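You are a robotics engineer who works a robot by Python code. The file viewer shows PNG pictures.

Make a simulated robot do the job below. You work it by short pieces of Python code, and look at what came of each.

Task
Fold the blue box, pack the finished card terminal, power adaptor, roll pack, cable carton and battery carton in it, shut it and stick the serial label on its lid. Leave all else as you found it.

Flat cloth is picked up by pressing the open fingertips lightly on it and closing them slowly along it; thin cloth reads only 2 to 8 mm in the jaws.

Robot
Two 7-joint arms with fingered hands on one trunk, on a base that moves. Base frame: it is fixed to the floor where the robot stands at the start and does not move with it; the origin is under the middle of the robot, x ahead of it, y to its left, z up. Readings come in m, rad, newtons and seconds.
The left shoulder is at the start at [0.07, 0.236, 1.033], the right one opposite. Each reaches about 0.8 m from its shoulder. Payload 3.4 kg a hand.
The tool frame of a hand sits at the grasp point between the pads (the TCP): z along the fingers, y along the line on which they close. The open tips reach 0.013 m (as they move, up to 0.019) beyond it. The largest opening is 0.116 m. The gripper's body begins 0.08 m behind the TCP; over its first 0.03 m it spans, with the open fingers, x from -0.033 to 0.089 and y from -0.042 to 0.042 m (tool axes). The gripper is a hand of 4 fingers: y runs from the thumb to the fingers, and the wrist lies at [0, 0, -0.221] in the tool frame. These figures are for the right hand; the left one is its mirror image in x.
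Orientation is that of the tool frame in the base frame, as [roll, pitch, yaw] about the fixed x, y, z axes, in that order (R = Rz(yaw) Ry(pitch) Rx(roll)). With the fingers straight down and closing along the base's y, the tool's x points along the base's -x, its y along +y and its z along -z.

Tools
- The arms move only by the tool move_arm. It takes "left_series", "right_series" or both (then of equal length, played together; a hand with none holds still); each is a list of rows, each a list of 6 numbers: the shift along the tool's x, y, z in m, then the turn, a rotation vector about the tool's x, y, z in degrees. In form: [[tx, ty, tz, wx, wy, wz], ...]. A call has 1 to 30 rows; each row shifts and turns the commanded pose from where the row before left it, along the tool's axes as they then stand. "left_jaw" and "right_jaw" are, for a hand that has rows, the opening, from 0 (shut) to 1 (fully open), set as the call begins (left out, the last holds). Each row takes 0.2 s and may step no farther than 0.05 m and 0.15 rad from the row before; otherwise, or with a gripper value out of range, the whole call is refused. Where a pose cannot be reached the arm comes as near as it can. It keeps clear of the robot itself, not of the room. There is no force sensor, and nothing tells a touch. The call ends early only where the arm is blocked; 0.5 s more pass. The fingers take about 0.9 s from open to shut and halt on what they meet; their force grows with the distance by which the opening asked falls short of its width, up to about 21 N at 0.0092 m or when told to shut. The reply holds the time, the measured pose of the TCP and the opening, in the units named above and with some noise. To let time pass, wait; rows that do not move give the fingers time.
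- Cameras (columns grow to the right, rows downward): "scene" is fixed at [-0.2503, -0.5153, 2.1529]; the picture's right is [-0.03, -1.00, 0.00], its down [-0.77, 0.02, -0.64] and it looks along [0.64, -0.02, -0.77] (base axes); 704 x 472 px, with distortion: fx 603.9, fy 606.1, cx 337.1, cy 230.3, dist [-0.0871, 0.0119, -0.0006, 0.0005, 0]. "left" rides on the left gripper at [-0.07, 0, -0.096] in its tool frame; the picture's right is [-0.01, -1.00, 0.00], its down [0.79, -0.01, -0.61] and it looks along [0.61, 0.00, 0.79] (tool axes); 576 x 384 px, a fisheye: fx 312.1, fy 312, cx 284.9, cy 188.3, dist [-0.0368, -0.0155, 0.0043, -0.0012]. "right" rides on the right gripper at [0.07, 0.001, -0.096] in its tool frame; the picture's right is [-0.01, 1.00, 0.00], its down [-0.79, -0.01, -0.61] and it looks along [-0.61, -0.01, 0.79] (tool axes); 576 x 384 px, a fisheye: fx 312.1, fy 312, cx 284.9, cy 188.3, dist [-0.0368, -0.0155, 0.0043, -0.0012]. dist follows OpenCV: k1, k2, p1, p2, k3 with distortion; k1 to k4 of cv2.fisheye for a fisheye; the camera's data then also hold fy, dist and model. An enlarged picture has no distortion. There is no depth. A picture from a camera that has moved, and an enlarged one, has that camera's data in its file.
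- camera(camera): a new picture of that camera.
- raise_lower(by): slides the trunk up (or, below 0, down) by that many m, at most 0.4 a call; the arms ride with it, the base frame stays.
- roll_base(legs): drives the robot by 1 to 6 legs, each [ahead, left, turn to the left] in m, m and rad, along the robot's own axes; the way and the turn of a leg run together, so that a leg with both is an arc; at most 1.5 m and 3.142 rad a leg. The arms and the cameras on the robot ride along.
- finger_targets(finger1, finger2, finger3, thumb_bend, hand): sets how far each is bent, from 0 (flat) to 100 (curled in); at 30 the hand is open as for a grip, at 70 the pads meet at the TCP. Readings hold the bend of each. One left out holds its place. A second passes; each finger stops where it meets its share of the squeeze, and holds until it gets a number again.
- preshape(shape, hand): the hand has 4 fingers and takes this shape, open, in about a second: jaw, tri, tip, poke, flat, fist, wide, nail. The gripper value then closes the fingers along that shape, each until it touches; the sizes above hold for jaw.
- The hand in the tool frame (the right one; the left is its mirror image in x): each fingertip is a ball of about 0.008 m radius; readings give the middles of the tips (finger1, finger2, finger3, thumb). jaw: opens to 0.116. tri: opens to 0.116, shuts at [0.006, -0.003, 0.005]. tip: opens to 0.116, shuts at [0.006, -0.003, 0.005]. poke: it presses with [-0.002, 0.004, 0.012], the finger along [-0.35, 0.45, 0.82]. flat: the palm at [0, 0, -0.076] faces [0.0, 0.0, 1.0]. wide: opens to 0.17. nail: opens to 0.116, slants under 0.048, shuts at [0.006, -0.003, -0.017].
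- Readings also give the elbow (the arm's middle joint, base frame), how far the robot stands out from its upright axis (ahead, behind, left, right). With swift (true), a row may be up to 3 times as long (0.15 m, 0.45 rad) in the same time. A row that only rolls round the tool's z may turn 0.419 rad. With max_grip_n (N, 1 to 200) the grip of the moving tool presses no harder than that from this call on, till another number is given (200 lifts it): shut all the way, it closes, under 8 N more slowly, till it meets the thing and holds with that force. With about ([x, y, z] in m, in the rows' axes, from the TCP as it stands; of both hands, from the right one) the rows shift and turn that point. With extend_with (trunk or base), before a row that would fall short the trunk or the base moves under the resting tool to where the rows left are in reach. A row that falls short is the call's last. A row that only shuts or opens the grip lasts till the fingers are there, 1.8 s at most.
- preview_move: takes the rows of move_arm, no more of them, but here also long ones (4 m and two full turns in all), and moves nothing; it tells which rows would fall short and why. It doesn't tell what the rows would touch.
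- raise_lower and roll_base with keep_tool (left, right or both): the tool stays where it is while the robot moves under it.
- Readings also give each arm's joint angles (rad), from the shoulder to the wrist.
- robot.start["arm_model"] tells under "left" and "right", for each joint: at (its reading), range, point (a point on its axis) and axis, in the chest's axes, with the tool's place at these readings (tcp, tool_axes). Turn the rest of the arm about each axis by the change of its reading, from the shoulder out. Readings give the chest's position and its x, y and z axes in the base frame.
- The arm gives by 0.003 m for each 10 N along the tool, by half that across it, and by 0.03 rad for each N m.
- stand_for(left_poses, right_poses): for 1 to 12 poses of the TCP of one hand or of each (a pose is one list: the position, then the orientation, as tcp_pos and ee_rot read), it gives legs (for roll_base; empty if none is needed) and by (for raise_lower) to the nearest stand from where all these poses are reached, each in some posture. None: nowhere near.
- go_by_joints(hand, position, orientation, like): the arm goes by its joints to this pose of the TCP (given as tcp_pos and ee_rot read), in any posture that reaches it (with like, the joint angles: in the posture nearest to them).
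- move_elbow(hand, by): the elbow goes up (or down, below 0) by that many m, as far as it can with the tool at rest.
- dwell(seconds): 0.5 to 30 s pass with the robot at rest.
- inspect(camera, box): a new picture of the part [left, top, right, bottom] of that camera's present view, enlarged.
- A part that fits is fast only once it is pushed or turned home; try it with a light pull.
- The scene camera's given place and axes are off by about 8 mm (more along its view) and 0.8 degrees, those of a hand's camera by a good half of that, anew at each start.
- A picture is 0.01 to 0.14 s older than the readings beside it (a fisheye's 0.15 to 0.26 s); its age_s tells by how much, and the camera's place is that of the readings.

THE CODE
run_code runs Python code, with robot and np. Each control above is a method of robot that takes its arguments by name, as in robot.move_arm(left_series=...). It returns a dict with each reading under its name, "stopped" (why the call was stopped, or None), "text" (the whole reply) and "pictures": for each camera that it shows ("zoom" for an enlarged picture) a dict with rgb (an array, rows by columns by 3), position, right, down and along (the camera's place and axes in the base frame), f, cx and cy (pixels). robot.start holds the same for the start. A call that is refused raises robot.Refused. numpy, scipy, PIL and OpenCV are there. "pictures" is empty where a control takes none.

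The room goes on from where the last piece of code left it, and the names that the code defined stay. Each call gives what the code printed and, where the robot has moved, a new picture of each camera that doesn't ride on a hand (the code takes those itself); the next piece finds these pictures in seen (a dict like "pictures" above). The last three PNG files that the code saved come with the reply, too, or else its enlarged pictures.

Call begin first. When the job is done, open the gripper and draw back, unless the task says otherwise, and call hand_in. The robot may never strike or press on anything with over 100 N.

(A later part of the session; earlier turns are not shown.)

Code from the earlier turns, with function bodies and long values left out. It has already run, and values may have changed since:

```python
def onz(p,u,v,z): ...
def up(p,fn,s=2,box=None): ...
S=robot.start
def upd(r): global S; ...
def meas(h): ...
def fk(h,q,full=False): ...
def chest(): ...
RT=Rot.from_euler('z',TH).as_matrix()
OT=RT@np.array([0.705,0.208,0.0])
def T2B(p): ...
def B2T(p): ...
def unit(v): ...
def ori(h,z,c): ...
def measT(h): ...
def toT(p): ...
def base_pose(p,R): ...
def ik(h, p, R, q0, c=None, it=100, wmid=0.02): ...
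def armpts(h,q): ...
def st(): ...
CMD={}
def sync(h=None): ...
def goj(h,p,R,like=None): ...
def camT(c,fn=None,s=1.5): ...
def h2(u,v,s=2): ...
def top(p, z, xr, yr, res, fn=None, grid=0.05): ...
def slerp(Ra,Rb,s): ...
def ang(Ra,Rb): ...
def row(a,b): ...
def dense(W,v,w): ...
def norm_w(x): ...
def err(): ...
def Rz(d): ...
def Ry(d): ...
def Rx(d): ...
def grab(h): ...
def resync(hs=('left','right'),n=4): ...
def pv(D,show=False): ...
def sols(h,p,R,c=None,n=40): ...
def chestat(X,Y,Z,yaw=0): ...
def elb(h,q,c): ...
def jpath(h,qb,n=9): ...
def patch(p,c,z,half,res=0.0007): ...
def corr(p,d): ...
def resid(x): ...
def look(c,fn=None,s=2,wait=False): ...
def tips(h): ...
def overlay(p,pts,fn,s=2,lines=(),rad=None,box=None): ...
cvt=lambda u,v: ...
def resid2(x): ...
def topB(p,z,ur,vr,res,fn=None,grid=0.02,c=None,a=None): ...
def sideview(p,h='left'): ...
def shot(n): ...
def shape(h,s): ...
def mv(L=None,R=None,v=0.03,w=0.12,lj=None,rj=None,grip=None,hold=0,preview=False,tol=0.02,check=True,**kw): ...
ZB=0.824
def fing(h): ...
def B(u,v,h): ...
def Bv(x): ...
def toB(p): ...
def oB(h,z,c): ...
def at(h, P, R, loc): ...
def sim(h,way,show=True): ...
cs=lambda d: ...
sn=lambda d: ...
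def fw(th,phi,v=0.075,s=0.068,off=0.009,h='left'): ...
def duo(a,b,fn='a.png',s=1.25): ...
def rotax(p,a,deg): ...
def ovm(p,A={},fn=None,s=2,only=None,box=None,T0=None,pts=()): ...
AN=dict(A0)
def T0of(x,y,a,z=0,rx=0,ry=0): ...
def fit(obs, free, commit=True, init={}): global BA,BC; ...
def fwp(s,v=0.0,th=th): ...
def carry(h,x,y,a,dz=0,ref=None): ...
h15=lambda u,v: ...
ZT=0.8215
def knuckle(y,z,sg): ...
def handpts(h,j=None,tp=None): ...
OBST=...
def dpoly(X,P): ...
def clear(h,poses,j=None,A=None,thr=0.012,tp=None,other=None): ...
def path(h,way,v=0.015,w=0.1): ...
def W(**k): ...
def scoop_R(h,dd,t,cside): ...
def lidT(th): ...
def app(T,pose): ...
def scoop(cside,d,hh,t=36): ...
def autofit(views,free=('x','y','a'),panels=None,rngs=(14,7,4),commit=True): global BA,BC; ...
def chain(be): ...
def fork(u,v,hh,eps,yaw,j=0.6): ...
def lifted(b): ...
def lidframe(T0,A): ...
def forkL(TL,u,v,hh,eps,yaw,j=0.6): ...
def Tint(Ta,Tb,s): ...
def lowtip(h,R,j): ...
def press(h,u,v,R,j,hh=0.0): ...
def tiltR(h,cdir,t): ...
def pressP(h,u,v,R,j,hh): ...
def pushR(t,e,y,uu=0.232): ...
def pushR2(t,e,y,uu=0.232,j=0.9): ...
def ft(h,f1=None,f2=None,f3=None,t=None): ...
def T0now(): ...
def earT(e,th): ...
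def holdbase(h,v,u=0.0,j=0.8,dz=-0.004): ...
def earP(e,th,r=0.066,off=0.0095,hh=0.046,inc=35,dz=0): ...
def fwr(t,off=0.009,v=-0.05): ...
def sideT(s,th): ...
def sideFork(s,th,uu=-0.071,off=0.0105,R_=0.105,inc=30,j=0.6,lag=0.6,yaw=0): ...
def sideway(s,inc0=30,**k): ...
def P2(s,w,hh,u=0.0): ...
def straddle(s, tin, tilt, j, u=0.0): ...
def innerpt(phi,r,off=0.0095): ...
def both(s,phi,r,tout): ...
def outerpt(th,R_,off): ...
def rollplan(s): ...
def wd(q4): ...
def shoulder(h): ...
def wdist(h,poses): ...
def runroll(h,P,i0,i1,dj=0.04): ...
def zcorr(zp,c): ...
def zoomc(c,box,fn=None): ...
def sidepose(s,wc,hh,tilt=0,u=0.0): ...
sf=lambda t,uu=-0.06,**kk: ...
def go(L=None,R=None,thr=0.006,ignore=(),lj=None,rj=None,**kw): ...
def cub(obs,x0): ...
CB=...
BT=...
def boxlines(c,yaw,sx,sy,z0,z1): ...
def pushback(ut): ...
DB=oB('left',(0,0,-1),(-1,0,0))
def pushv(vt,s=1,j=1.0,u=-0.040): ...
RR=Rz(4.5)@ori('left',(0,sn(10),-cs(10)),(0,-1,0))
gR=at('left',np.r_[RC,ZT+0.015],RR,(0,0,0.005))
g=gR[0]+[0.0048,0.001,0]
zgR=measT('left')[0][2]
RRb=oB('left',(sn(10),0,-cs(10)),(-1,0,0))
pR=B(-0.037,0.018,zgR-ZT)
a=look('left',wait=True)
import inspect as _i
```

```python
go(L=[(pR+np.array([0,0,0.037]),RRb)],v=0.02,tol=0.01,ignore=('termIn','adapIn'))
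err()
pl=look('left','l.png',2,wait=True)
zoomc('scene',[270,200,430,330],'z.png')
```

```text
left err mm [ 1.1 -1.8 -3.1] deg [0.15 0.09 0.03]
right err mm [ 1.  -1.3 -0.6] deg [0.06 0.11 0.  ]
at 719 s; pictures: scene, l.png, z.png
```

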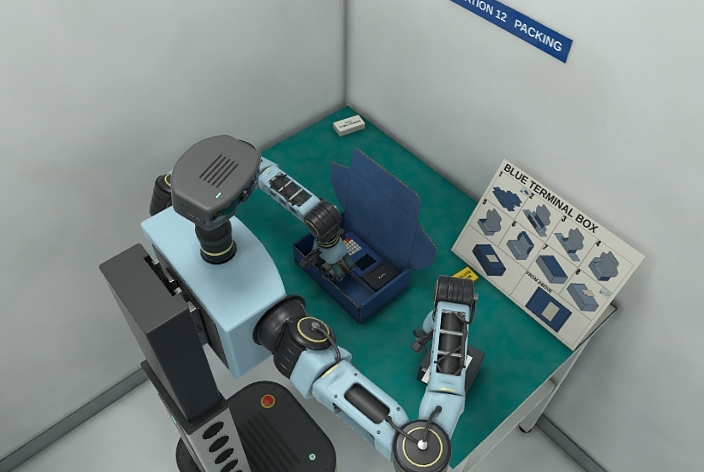

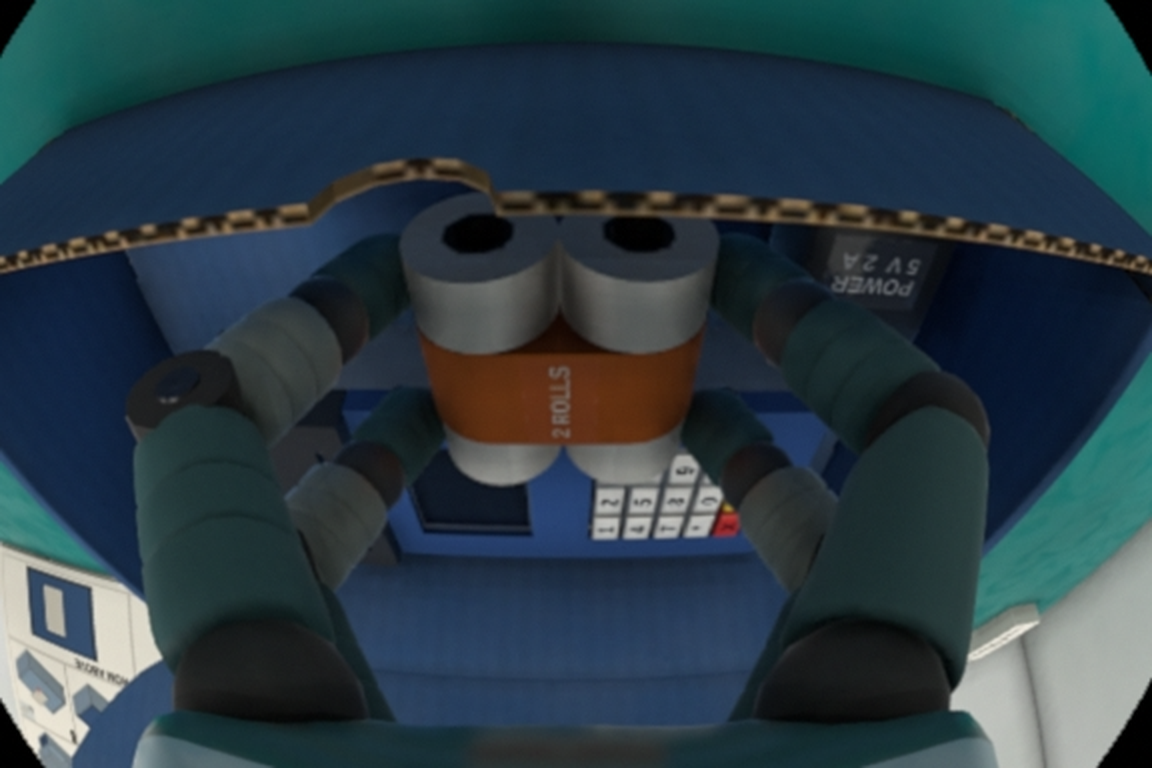

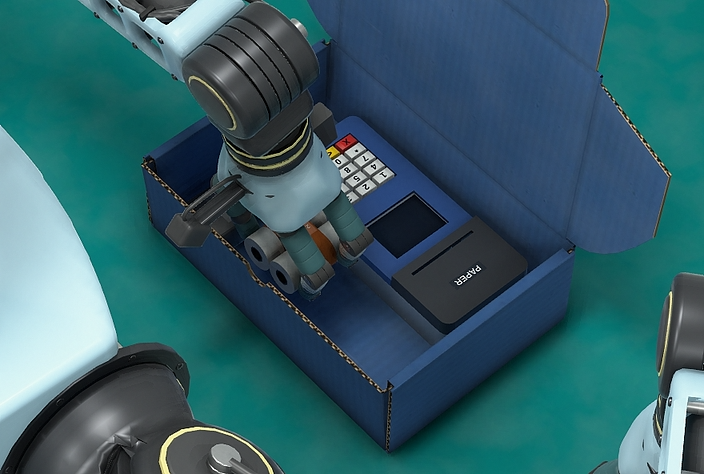

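```python
go(L=[(pR+np.array([0,0,0.002]),RRb)],v=0.012,tol=0.008,ignore=('termIn','adapIn','table','base','F'))
err(); print(toB(measT('left')[0]))
mv(lj=0.56,hold=4)
st()
pl=look('left','l.png',2,wait=True)
```

```text
left err mm [ 2.2 -3.  -2.1] deg [ 0.03 -0.08  0.01]
right err mm [ 0.6 -1.2 -0.4] deg [0.06 0.11 0.  ]
[-0.0348  0.015   0.018 ]
left p [ 0.1516 -0.0058  0.8423] z [ 0.173  0.001 -0.985] c [-0.985 -0.004 -0.173] gap 0.0641 jaw q [ 1.06  0.54 -1.52  2.04  0.91 -1.56 -0.06] elb [0.07 0.3  1.07]
right p [ 0.1156 -0.3937  0.9985] z [ 0.001  0.003 -1.   ] c [-1.     0.    -0.001] gap 0.0352 jaw q [ 1.09  1.58 -1.    2.27  1.64 -1.64 -0.88] elb [-0.14 -0.56  1.2 ]
chest [-0.2259 -0.0537  1.1914] t 721.4
at 722 s; pictures: scene, l.png
```

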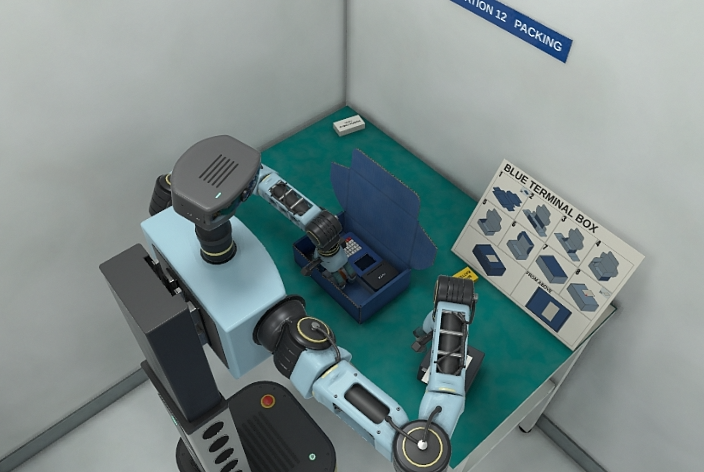

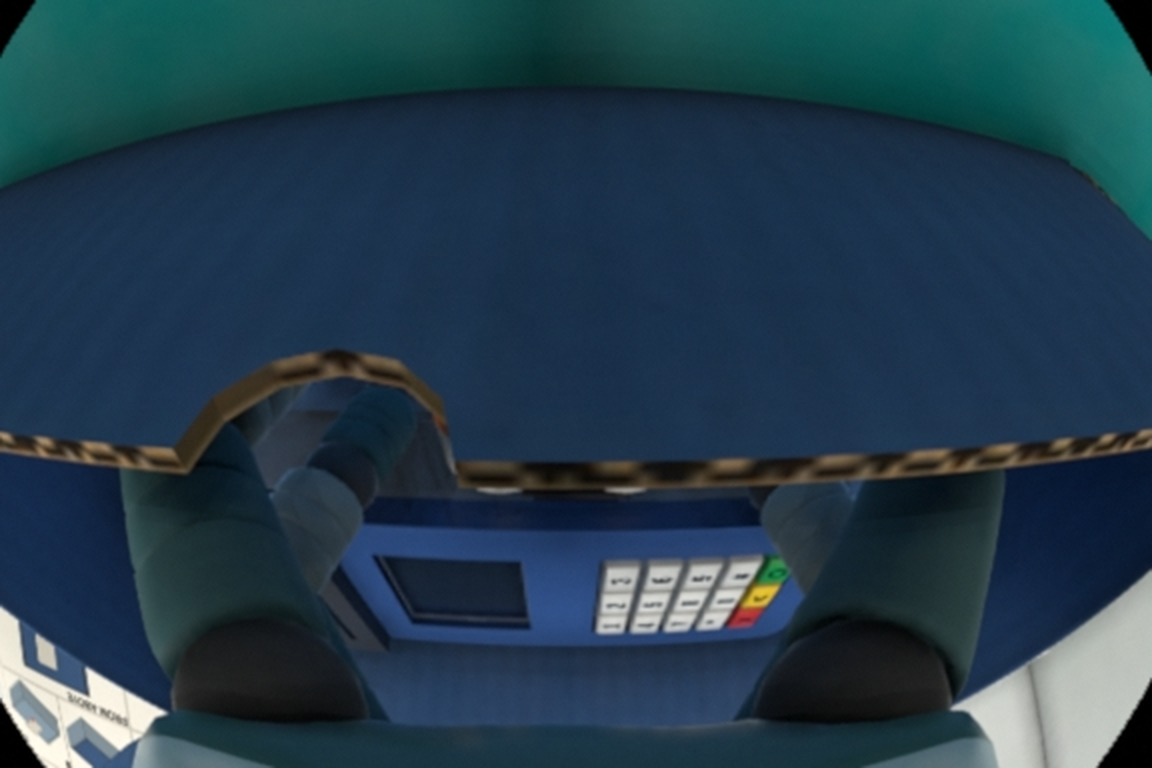

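```python
mv(L=[(pR+np.array([0,0,0.04]),RRb)],v=0.012,tol=0.01)
go(L=[(pR+np.array([0.01,0,0.14]),RRb)],v=0.03,tol=0.01,ignore=('termIn','adapIn'))
pl=look('left','l.png',2,wait=True)
zoomc('scene',[270,200,430,330],'z.png')
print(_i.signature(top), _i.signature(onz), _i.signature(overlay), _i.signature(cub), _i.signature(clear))
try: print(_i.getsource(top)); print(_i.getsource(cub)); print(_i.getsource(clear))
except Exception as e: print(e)
```

```text
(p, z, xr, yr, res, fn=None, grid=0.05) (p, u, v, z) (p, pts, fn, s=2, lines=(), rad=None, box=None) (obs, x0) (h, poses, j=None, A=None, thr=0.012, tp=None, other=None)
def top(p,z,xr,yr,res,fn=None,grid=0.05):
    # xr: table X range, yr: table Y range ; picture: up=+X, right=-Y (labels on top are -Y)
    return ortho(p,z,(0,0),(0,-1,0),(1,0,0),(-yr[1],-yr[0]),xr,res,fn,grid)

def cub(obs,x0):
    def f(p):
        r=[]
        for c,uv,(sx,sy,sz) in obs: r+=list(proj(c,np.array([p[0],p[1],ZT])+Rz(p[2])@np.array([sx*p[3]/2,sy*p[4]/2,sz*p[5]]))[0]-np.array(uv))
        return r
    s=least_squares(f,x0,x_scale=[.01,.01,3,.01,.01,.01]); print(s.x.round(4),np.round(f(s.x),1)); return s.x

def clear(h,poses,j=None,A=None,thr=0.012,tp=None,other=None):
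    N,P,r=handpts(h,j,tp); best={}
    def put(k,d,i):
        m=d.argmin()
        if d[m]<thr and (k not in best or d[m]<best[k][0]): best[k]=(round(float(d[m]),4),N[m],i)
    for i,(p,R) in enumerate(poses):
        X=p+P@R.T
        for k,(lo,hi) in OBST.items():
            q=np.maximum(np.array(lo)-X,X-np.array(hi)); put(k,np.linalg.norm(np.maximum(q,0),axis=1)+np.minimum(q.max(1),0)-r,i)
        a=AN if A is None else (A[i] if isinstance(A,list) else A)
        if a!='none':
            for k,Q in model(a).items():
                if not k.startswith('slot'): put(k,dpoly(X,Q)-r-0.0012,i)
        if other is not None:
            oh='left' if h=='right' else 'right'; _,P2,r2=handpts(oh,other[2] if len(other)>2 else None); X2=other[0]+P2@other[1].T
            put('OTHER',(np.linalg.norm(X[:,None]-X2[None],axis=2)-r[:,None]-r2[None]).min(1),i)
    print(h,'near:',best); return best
at 725 s; pictures: scene, l.png, z.png
```

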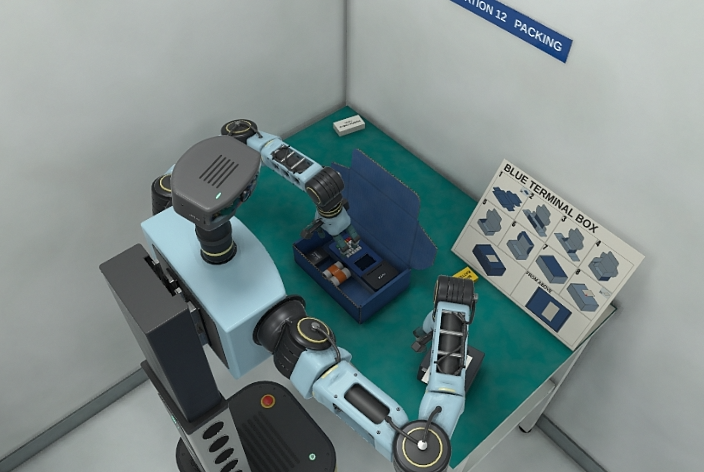

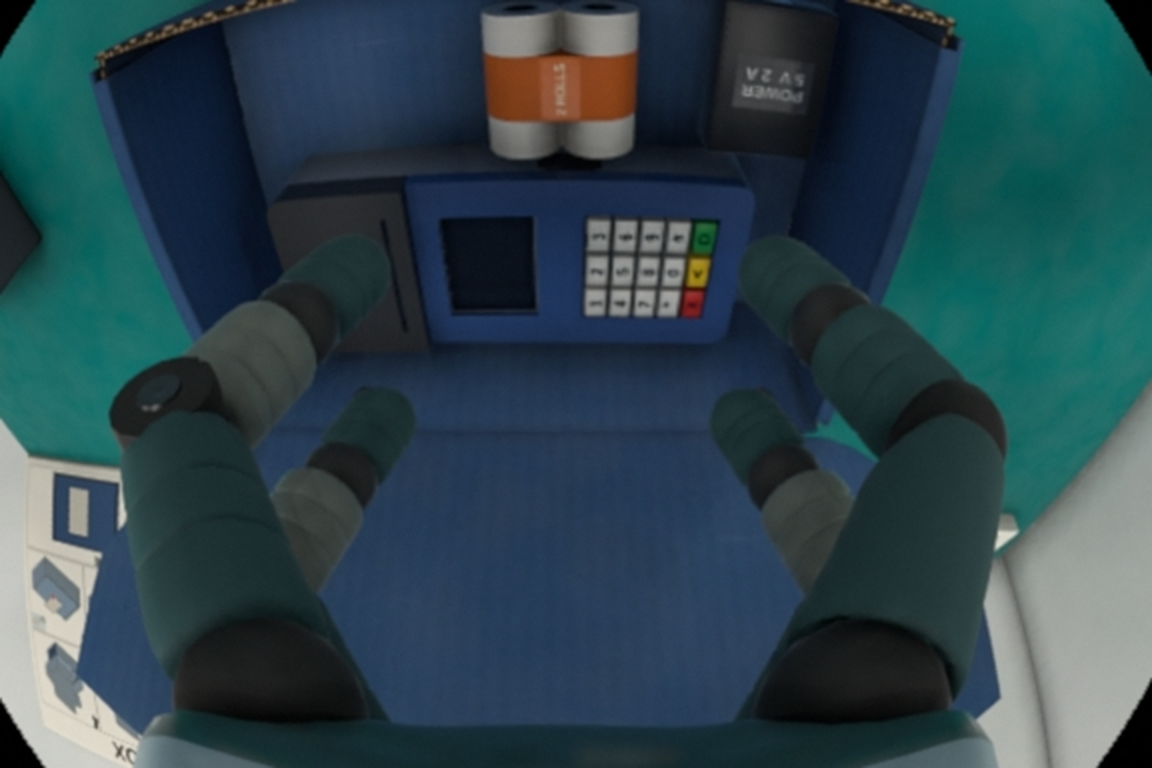

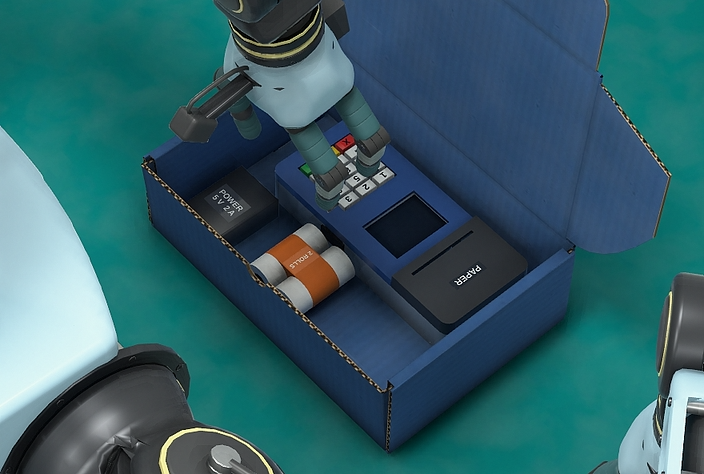

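```python
for nm,(a,b,h) in dict(rl=(484,85,0.016),rr=(637,85,0.016),rb=(520,157,0.027),rf=(520,14,0.027),a1=(706,148,0.021),a2=(810,155,0.021),a3=(726,2,0.021),t1=(409,177,0.034),t2=(745,183,0.034)).items():
    print(nm,toB(onz(pl,a/2,b/2,ZB+h)))
print(DB)
OBST['rollIn']=(tuple(B(-0.064,-0.010,-0.003)),tuple(B(-0.005,0.044,0.028)))
for j in (0.3,0.6,0.8):
    print(j); clear('left',[pushv(-0.024,1,j,-0.036),pushv(0.005,1,j,-0.036)],j=j)
```

```text
rl [-0.0317 -0.0132  0.016 ]
rr [-0.0318  0.0436  0.016 ]
rb [-0.0055  0.0002  0.027 ]
rf [-0.0627  0.0017  0.027 ]
a1 [-0.0085  0.0716  0.021 ]
a2 [-0.0097  0.1155  0.021 ]
a3 [-0.0695  0.0725  0.021 ]
t1 [-0.0021 -0.0417  0.034 ]
t2 [-0.0008  0.0857  0.034 ]
[[ 1.      0.0044  0.    ]
 [ 0.0044 -1.      0.    ]
 [-0.      0.     -1.    ]]
0.3
left near: {'table': (0.007, 'tip0', 1), 'termIn': (0.0085, 'link1', 0), 'rollIn': (-0.0198, 'tip2', 1), 'base': (0.0043, 'tip0', 1)}
0.6
left near: {'table': (0.007, 'tip0', 1), 'termIn': (0.0085, 'link1', 1), 'rollIn': (-0.0198, 'tip2', 1), 'base': (0.0043, 'tip0', 1), 'eFR': (-0.0052, 'knu0', 0), 'sR': (-0.0011, 'knu0', 0), 'tR': (0.0022, 'prox0', 0), 'iR': (-0.0083, 'knu0', 0)}
0.8
left near: {'table': (0.007, 'tip0', 1), 'termIn': (0.0088, 'link2', 0), 'rollIn': (-0.0198, 'tip2', 1), 'base': (0.0043, 'tip0', 1), 'eFR': (-0.0111, 'prox0', 0), 'sR': (-0.0093, 'link1', 0), 'tR': (-0.0056, 'prox0', 0), 'iR': (-0.0092, 'prox0', 0)}
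at 725 s; pictures: none, as the robot has not moved
```

```python
j=0.35; u=-0.036
off=np.array([0,0.002,0.003])
p0,R0=pushv(-0.030,1,j,u); p1,_=pushv(0.001,1,j,u)
go(L=[(p0+off+np.array([0,0,0.13]),DB)],lj=j,v=0.03)
go(L=[(p0+off+np.array([0,0,0.04]),DB)],v=0.025,tol=0.008)
go(L=[(p0+off,DB)],v=0.015,tol=0.008,ignore=('rollIn','base'))
err(); print(toB(measT('left')[0]))
mv(L=[(p1+off,DB)],v=0.006,tol=0.008)
err(); print(toB(measT('left')[0]))
mv(L=[(p1+off+Bv(0,-0.012,0.004),DB),(p1+off+Bv(0,-0.014,0.05),DB)],v=0.012,tol=0.008)
go(L=[(p1+off+Bv(-0.01,-0.014,0.15),DB)],v=0.03,lj=0.8,ignore=('rollIn',)) if False else None
mv(L=[(p1+off+Bv(-0.01,-0.014,0.14),DB)],v=0.03)
mv(lj=0.8,hold=3)
pl=look('left','l.png',2,wait=True)
zoomc('scene',[270,200,430,330],'z.png')
```

```text
left err mm [ 2.9 -0.8 -2.7] deg [ 0.15 -0.11  0.06]
right err mm [ 1.  -1.3 -0.6] deg [0.06 0.11 0.  ]
[-0.0331 -0.0571  0.0178]
left err mm [ 1.9 -1.4 -0.7] deg [ 0.09 -0.23  0.06]
right err mm [ 0.9 -1.4 -0.6] deg [0.06 0.11 0.  ]
[-0.0341 -0.0267  0.0198]
Traceback (most recent call last):
  File "code119", line 11, in <module>
    mv(L=[(p1+off+Bv(0,-0.012,0.004),DB),(p1+off+Bv(0,-0.014,0.05),DB)],v=0.012,tol=0.008)
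                  ~~^^^^^^^^^^^^^^^^
TypeError: Bv() takes 1 positional argument but 3 were given
at 731 s; pictures: scene
```

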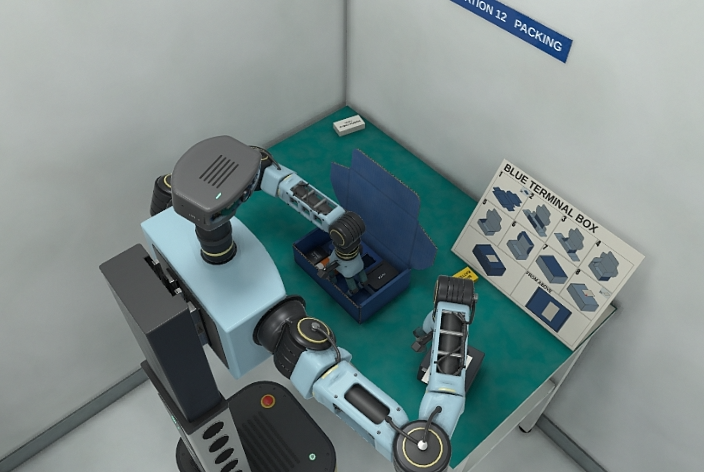

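```python
V=lambda a,b,c: np.array([a,b,c],float)
mv(L=[(p1+off+V(0,-0.012,0.004),DB),(p1+off+V(0,-0.014,0.05),DB)],v=0.012,tol=0.008)
mv(L=[(p1+off+V(-0.02,-0.014,0.14),DB)],v=0.03)
mv(lj=0.8,hold=3)
pl=look('left','l.png',2,wait=True)
zoomc('scene',[270,200,430,330],'z.png')
```

```text
at 735 s; pictures: scene, l.png, z.png
```

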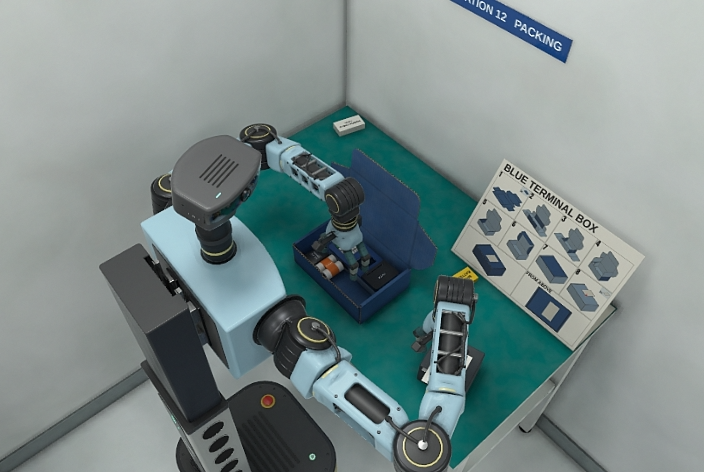

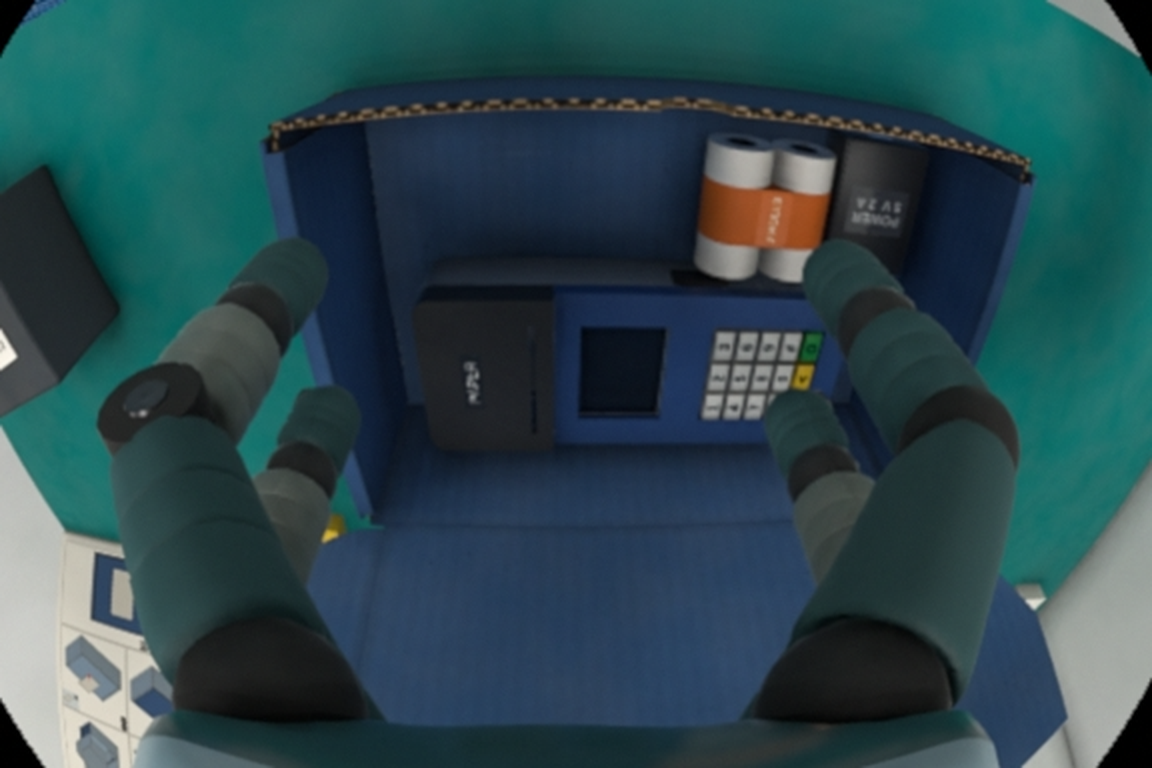

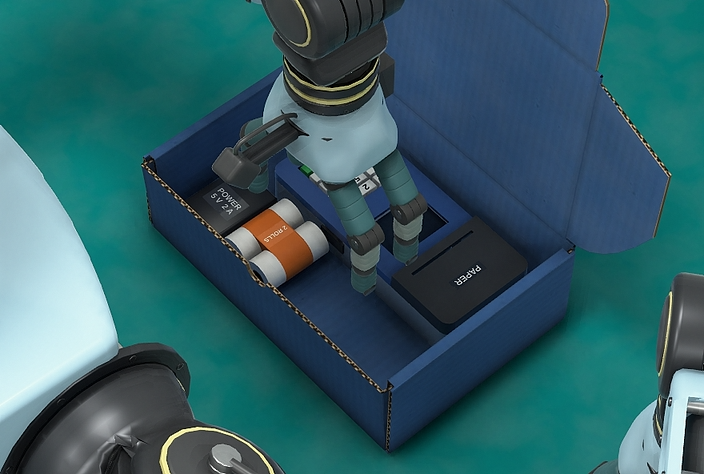

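```python
for nm,(a,b,h) in dict(rl=(699,205,0.016),rr=(832,215,0.02),rb=(728,275,0.027),rf=(735,150,0.027),a1=(845,140,0.021),a2=(928,150,0.021),wf=(368,125,0.0),wb=(405,400,0.0),tr=(416,300,0.044),t1=(556,294,0.034),tb=(450,258,0.0)).items():
    print(nm,toB(onz(pl,a/2,b/2,ZB+h)))
OBST['rollIn']=(tuple(B(-0.064,0.013,-0.003)),tuple(B(-0.005,0.070,0.028)))
print(CB if 'CB' in globals() else None, BT)
print(S['chest_pos'] if 'chest_pos' in S else S.keys())
```

```text
rl [-0.0323  0.0157  0.016 ]
rr [-0.0338  0.0753  0.02  ]
rb [-0.0052  0.0293  0.027 ]
rf [-0.0609  0.0253  0.027 ]
a1 [-0.069   0.0746  0.021 ]
a2 [-0.071   0.1174  0.021 ]
wf [-0.0649 -0.125   0.    ]
wb [ 0.0871 -0.1271  0.    ]
tr [-0.0016 -0.0998  0.044 ]
t1 [ 0.0017 -0.0436  0.034 ]
tb [ 0.0017 -0.0932  0.    ]
[  0.5861   0.4342 -14.6214   0.0951   0.051    0.0189] [ 0.4099 -0.2373 -5.775   0.064   0.0438  0.0152]
dict_keys(['stopped', 'text', 'clock', 'left_tcp_pos', 'left_ee_rot', 'left_finger_gap', 'left_shape', 'left_bend', 'left_fingertips', 'left_joint angles', 'left_elbow', 'right_tcp_pos', 'right_ee_rot', 'right_finger_gap', 'right_shape', 'right_bend', 'right_fingertips', 'right_joint angles', 'right_elbow', 'trunk travel left (down, up)', 'robot x, y, heading', 'stands out', 'chest position', 'chest axes', 'pictures'])
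at 735 s; pictures: none, as the robot has not moved
```

```python
print(shoulder('left'), shoulder('right'), B2T(S['chest position']), S['trunk travel left (down, up)'], S['robot x, y, heading'], S['stands out'])
print(RT,OT)
axl=Rz(CB[2])@V(1,0,0)
for tilt in (10,15,20,25,30,35):
    z=axl*sn(tilt)+V(0,0,-cs(tilt)); R=ori('left',z,-axl)
    p=V(CB[0],CB[1],ZT+0.016)
    w=p-0.221*z
    print(tilt,w.round(3),[round(np.linalg.norm(w-(shoulder('left')+V(dx,0,dz))),3) for dx,dz in((0.157,0),(0.157,-0.05),(0.157,-0.1),(0.18,-0.05))])
```

```text
[-0.1538  0.1832  1.1915] [-0.1609 -0.2889  1.1916] [-0.2251 -0.0536  1.1915] [-0.699, 0.241] [0.4182, -0.2721, -0.909] [0.415, 0.263, 0.351, 0.576]
[[ 0.6251  0.7805  0.    ]
 [-0.7805  0.6251 -0.    ]
 [-0.      0.      1.    ]] [ 0.6031 -0.4202  0.    ]
10 [0.549 0.444 1.055] [np.float64(0.62), np.float64(0.611), np.float64(0.606), np.float64(0.59)]
15 [0.531 0.449 1.051] [np.float64(0.607), np.float64(0.597), np.float64(0.592), np.float64(0.577)]
20 [0.513 0.453 1.045] [np.float64(0.595), np.float64(0.585), np.float64(0.579), np.float64(0.565)]
25 [0.496 0.458 1.038] [np.float64(0.584), np.float64(0.573), np.float64(0.566), np.float64(0.554)]
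30 [0.479 0.462 1.029] [np.float64(0.575), np.float64(0.563), np.float64(0.555), np.float64(0.544)]
35 [0.463 0.466 1.019] [np.float64(0.567), np.float64(0.554), np.float64(0.545), np.float64(0.535)]
at 735 s; pictures: none, as the robot has not moved
```

```python
tiltC=28
zC=axl*sn(tiltC)+V(0,0,-cs(tiltC)); RC=ori('left',zC,-axl)
R15=ori('left',axl*sn(15)+V(0,0,-cs(15)),-axl)
way=[(V(0.13,0.0,1.0),DB),(V(0.15,0.18,1.02),R15),(V(0.20,0.34,1.03),RC)]
print(wdist('left',path('left',way))); sim('left',way)
go(L=way,v=0.04,lj=0.75)
pr,Rr=CMD['right']
go(R=[(pr+V(0,0,0.06),Rr)],v=0.03)
st()
```

```text
(np.float64(0.252), np.float64(0.368))
left q [ 1.54  1.82 -1.43  2.2   1.57 -1.18 -1.42] err 0.0 elb [-0.19  0.46  1.2 ] wrist [0.1  0.37 1.23] maxY 0.458
WARN left elbow [-0.1947  0.4573  1.2079]
WARN left elbow [-0.1949  0.4557  1.2093]
left p [0.1987 0.34   1.0279] z [ 0.454 -0.12  -0.883] c [-0.853  0.227 -0.47 ] gap 0.0858 jaw q [ 1.35  1.84 -1.26  2.2   1.61 -1.13 -1.43] elb [-0.19  0.46  1.21]
right p [ 0.1171 -0.3928  1.0576] z [ 0.001  0.002 -1.   ] c [-1.     0.    -0.001] gap 0.0352 jaw q [ 1.2   1.52 -0.87  2.22  1.75 -1.84 -0.87] elb [-0.12 -0.56  1.2 ]
chest [-0.2273 -0.0519  1.1893] t 739.6
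at 740 s; pictures: scene
```

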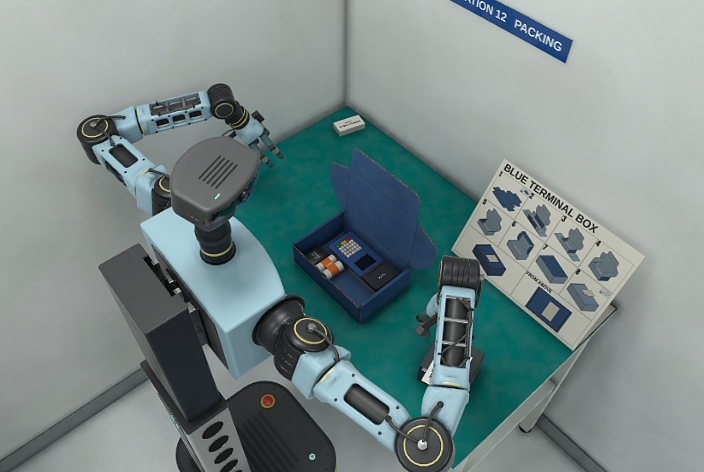

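```python
way=[(V(0.35,0.37,1.02),RC)]
print(wdist('left',path('left',way))); sim('left',way)
go(L=way,v=0.04)
r=upd(robot.roll_base(legs=[[0.153,0.0,0.0]])); print(r['stopped']); sync()
r=upd(robot.raise_lower(by=-0.055)); print(r['stopped']); sync()
st(); print(shoulder('left'))
pl=look('left','l.png',2,wait=True)
```

```text
(np.float64(0.328), np.float64(0.458))
left q [ 1.33  1.29 -1.2   1.52  1.51 -1.22 -1.59] err 0.0 elb [-0.05  0.44  1.17] wrist [0.25 0.4  1.22] maxY 0.459
None
None
left p [0.5075 0.3714 0.9634] z [ 0.455 -0.12  -0.882] c [-0.853  0.226 -0.471] gap 0.0858 jaw q [ 1.3   1.3  -1.18  1.52  1.51 -1.2  -1.61] elb [0.11 0.44 1.13]
right p [ 0.2728 -0.3966  1.0041] z [ 0.001  0.002 -1.   ] c [-1.     0.    -0.001] gap 0.0352 jaw q [ 1.12  1.53 -0.82  2.23  1.74 -1.82 -0.87] elb [ 0.03 -0.56  1.14]
chest [-0.0691 -0.0526  1.1419] t 745.1
[0.0023 0.1841 1.1415]
at 746 s; pictures: scene, l.png
```

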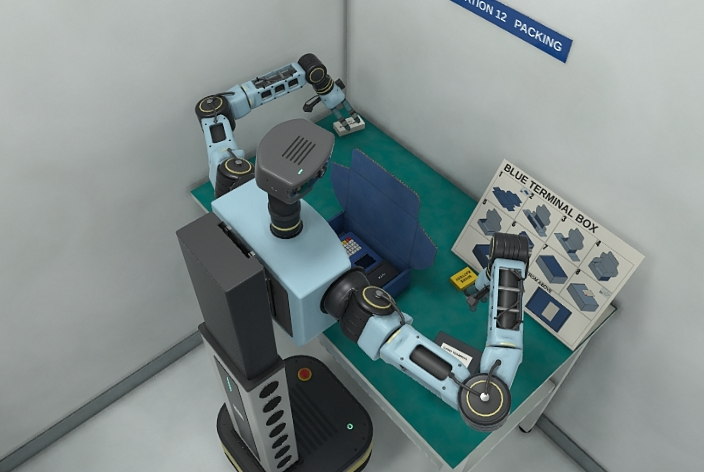

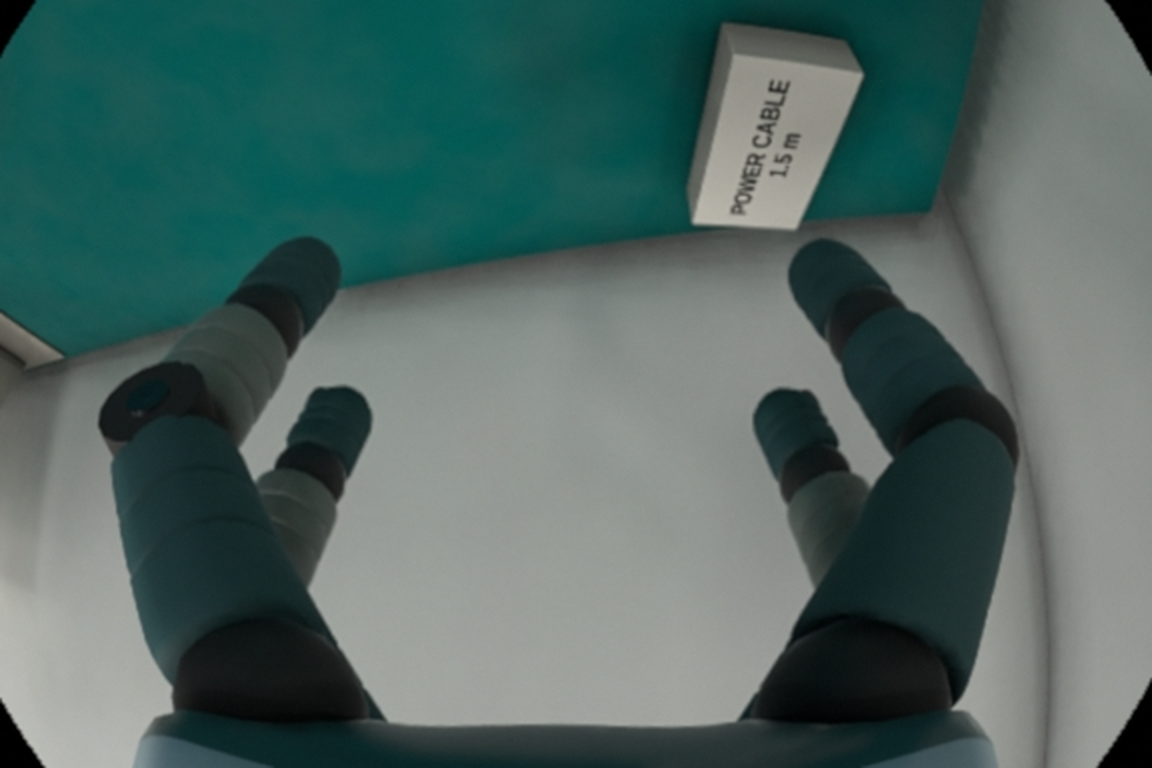

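```python
o=[((733,54),(-1,-1,1)),((863,72),(-1,1,1)),((797,230),(1,1,1)),((692,224),(1,-1,1)),((722,23),(-1,-1,0)),((846,40),(-1,1,0)),((686,190),(1,-1,0))]
CB2=cub([(pl,h2(*uv) if False else (np.array(uv)-0.5)/2,s) for uv,s in o],CB)
```

```text
[  0.5827   0.4346 -14.1012   0.0947   0.0496   0.0207] [-0.3 -0.2  0.3  0.3 -0.5 -0.2  0.1  0.1 -0.2 -0.3  0.   0.3  0.6 -0. ]
at 746 s; pictures: none, as the robot has not moved
```

```python
CB=CB2; axl=Rz(CB[2])@V(1,0,0)
zC=axl*sn(tiltC)+V(0,0,-cs(tiltC)); RC=ori('left',zC,-axl)
P=V(CB[0],CB[1],ZT+0.012)-axl*0.005
pC,_=at('left',P,RC,(0.019,0,0.005))
way=[(pC+V(-0.03,0,0.07),RC),(pC+V(0,0,0.035),RC),(pC,RC)]
print(pC,wdist('left',path('left',way))); sim('left',way)
clear('left',path('left',way),j=0.62)
mv(L=way,preview=True)
```

```text
[0.5919 0.4323 0.8468] (np.float64(0.469), np.float64(0.569))
left q [ 1.22  0.8  -1.14  0.59  1.54 -1.04 -2.14] err 0.0 elb [0.21 0.36 1.08] wrist [0.49 0.46 1.04] maxY 0.458
left near: {'cable': (-0.0042, 'tip0', 13), 'table': (0.004, 'tip0', 13)}
in reach
at 746 s; pictures: scene
```

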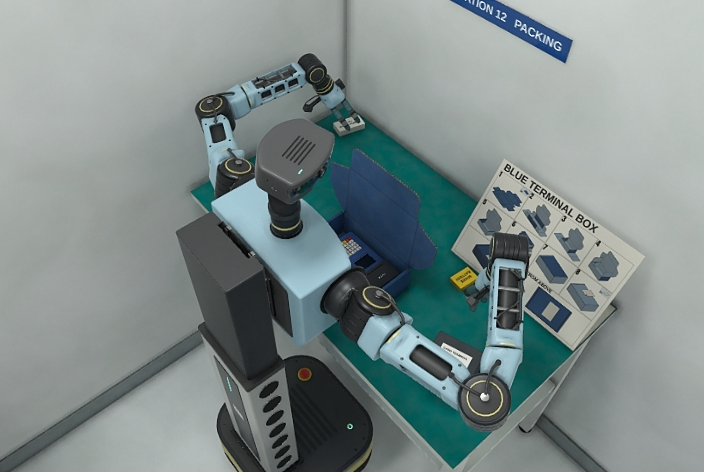

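```python
go(L=way[:2],v=0.025,lj=0.62,tol=0.012,ignore=('cable',))
err(); st()
pl=look('left','l.png',2,wait=True)
```

```text
left err mm [-0.8  2.5 -0.1] deg [-0.13  0.02 -0.21]
right err mm [-0.3  1.2 -3.3] deg [0. 0. 0.]
left p [0.5911 0.4348 0.8817] z [ 0.455 -0.118 -0.883] c [-0.856  0.217 -0.47 ] gap 0.071 jaw q [ 1.28  0.86 -1.16  0.66  1.55 -1.11 -2.1 ] elb [0.2  0.37 1.1 ]
right p [ 0.2725 -0.3954  1.0008] z [ 0.001  0.002 -1.   ] c [-1.     0.    -0.001] gap 0.0352 jaw q [ 1.12  1.53 -0.82  2.23  1.74 -1.81 -0.87] elb [ 0.03 -0.56  1.15]
chest [-0.0689 -0.0527  1.1421] t 747.4
at 748 s; pictures: scene, l.png
```

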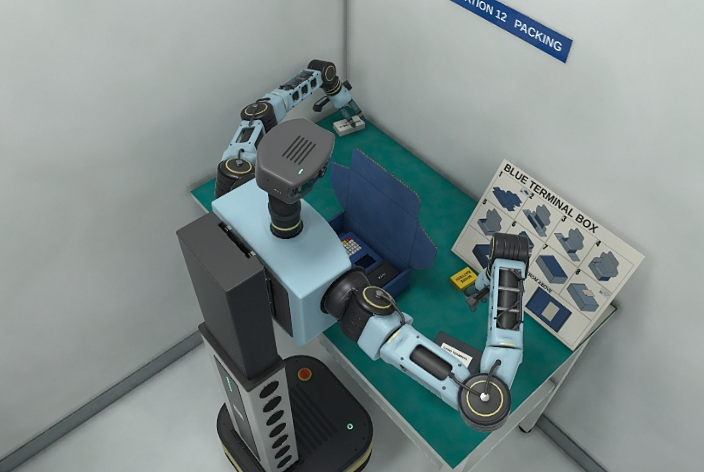

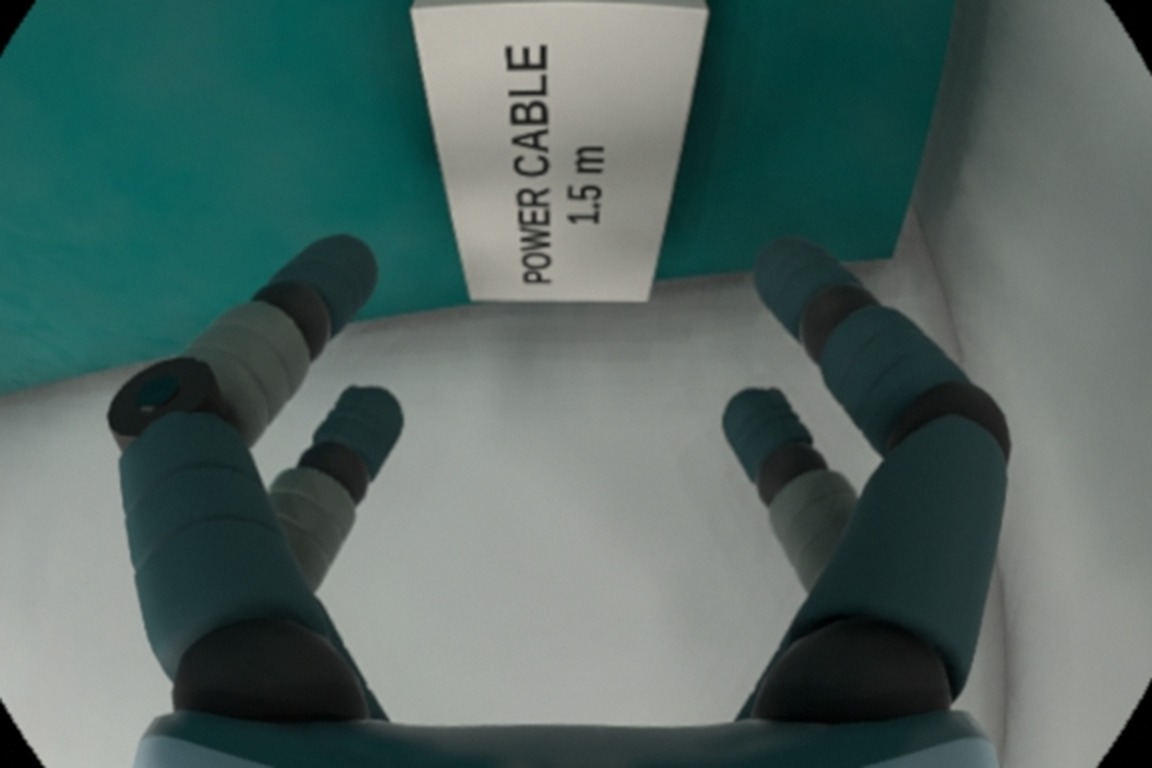

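```python
mv(L=[(pC+V(0,-0.001,0),RC)],v=0.012,tol=0.008)
err()
mv(lj=0.33,grip=14,hold=5)
st(); fing('left')
mv(L=[(pC+V(-0.005,-0.001,0.012),RC)],v=0.006,tol=0.008)
pl=look('left','l.png',2,wait=True)
zoomc('scene',[300,80,400,160],'z.png'); st()
```

```text
left err mm [-1.3  0.6 -1.6] deg [-0.03 -0.01 -0.15]
right err mm [-0.1  1.1 -3.6] deg [-0.   -0.    0.11]
left p [0.5907 0.4319 0.8451] z [ 0.455 -0.116 -0.883] c [-0.856  0.217 -0.47 ] gap 0.0415 jaw q [ 1.22  0.82 -1.14  0.61  1.55 -1.04 -2.13] elb [0.2  0.36 1.08]
right p [ 0.2729 -0.3954  1.0005] z [ 0.001  0.002 -1.   ] c [-1.    -0.002 -0.001] gap 0.0352 jaw q [ 1.12  1.53 -0.82  2.23  1.74 -1.81 -0.87] elb [ 0.03 -0.56  1.14]
chest [-0.0687 -0.0527  1.1421] t 752.3
left tcp [0.5907 0.4319 0.8451] gap 0.0415 bend [54.0, 62.0, 62.0, 54.0] tips [ 0.0313  0.0037  0.0206  0.0019 -0.0195  0.0039 -0.0299  0.0038]
left p [0.5858 0.4331 0.858 ] z [ 0.455 -0.116 -0.883] c [-0.856  0.217 -0.47 ] gap 0.0403 jaw q [ 1.22  0.87 -1.14  0.69  1.54 -1.06 -2.09] elb [0.19 0.37 1.08]
right p [ 0.2728 -0.3954  1.0005] z [ 0.001  0.002 -1.   ] c [-1.    -0.002 -0.001] gap 0.0352 jaw q [ 1.12  1.53 -0.82  2.23  1.74 -1.81 -0.87] elb [ 0.03 -0.56  1.14]
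chest [-0.0687 -0.0526  1.1421] t 754.1
at 754 s; pictures: scene, l.png, z.png
```

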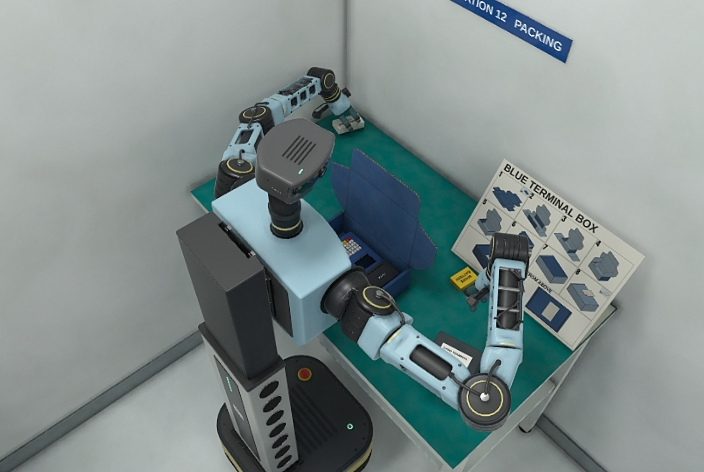

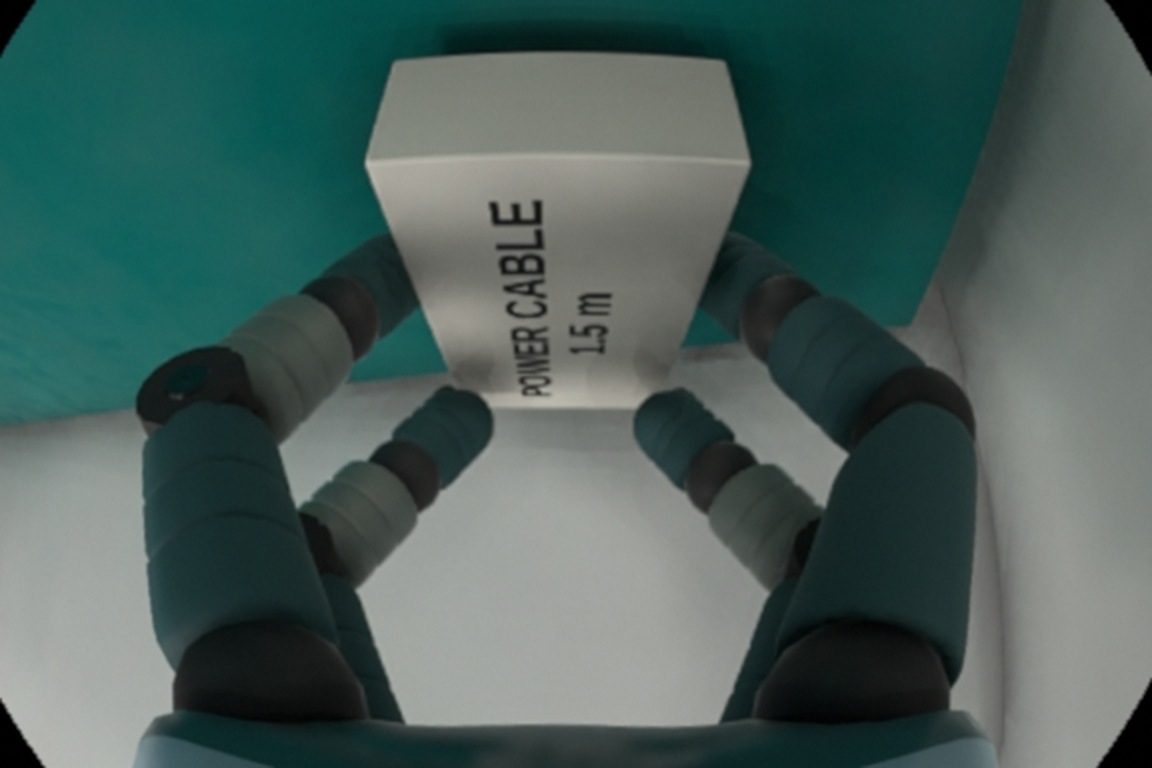

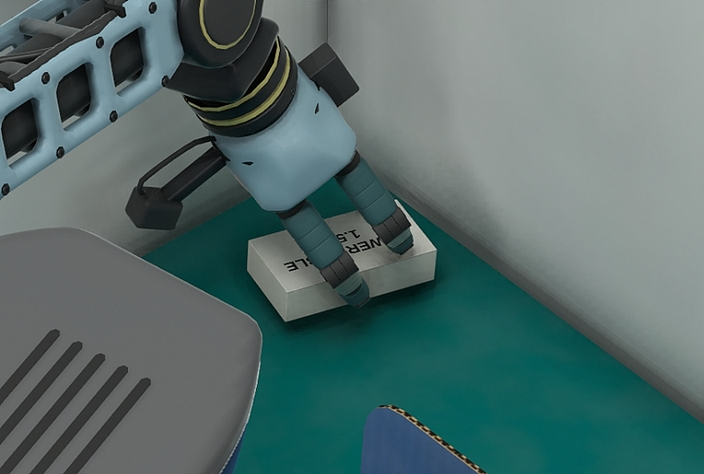

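```python
OBST.pop('cable',None)
way=[(V(0.55,0.41,pC[2]+0.025),RC),(V(0.45,0.35,pC[2]+0.03),RC)]
print(wdist('left',path('left',way))); sim('left',way)
go(L=way,v=0.025,tol=0.012)
r=upd(robot.roll_base(legs=[[-0.145,0.0,0.0]])); print(r['stopped']); sync()
st()
print([ (np.round(j['range'],2)) for j in robot.start['arm_model']['left']['joints']] if 'joints' in robot.start['arm_model']['left'] else robot.start['arm_model']['left'])
pl=look('left','l.png',2,wait=True)
```

```text
(np.float64(0.402), np.float64(0.547))
left q [ 0.99  1.47 -1.17  1.81  1.41 -0.93 -1.44] err 0.0 elb [0.06 0.45 1.12] wrist [0.35 0.38 1.07] maxY 0.453
None
left p [0.3049 0.3498 0.8776] z [ 0.455 -0.117 -0.883] c [-0.855  0.221 -0.47 ] gap 0.0401 jaw q [ 1.04  1.48 -1.22  1.81  1.42 -0.92 -1.45] elb [-0.09  0.45  1.12]
right p [ 0.1249 -0.3939  1.0032] z [ 0.005  0.002 -1.   ] c [-1.     0.004 -0.005] gap 0.0352 jaw q [ 1.12  1.53 -0.82  2.23  1.74 -1.82 -0.87] elb [-0.12 -0.56  1.14]
chest [-0.2166 -0.0507  1.1415] t 757.9
{'at': [2.25793, -0.23876, -1.83225, 0.41399, -0.89867, 2.0087, -0.85469], 'range': [[-1.15192, 2.96706], [-0.40143, 2.56563], [-2.56563, 2.56563], [0.03491, 2.51327], [-2.86234, 2.86234], [-2.00713, 2.00713], [-3.00197, 3.00197]], 'point': [[0.0678, 0.1709, -0.0001], [0.0678, 0.2378, -0.0002], [0.1293, 0.2185, 0.0506], [0.2725, 0.1465, 0.1591], [0.3477, 0.1108, 0.2168], [0.4883, -0.0117, 0.3051], [0.4885, -0.0118, 0.2501]], 'axis': [[0.0, -1.0, 0.0017], [-0.636, 0.0013, 0.7717], [-0.7498, 0.2355, -0.6183], [0.6615, 0.2499, -0.707], [-0.6817, 0.5934, -0.428], [0.6565, 0.7543, 0.0003], [-0.0035, 0.0026, 1.0]], 'slides': [False, False, False, False, False, False, False], 'tcp': [0.4891, -0.0122, 0.0837], 'tool_axes': [[-1.0, 0.0, -0.0035], [0.0001, 1.0, -0.0026], [0.0035, -0.0026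, -1.0]]}
at 758 s; pictures: scene, l.png
```

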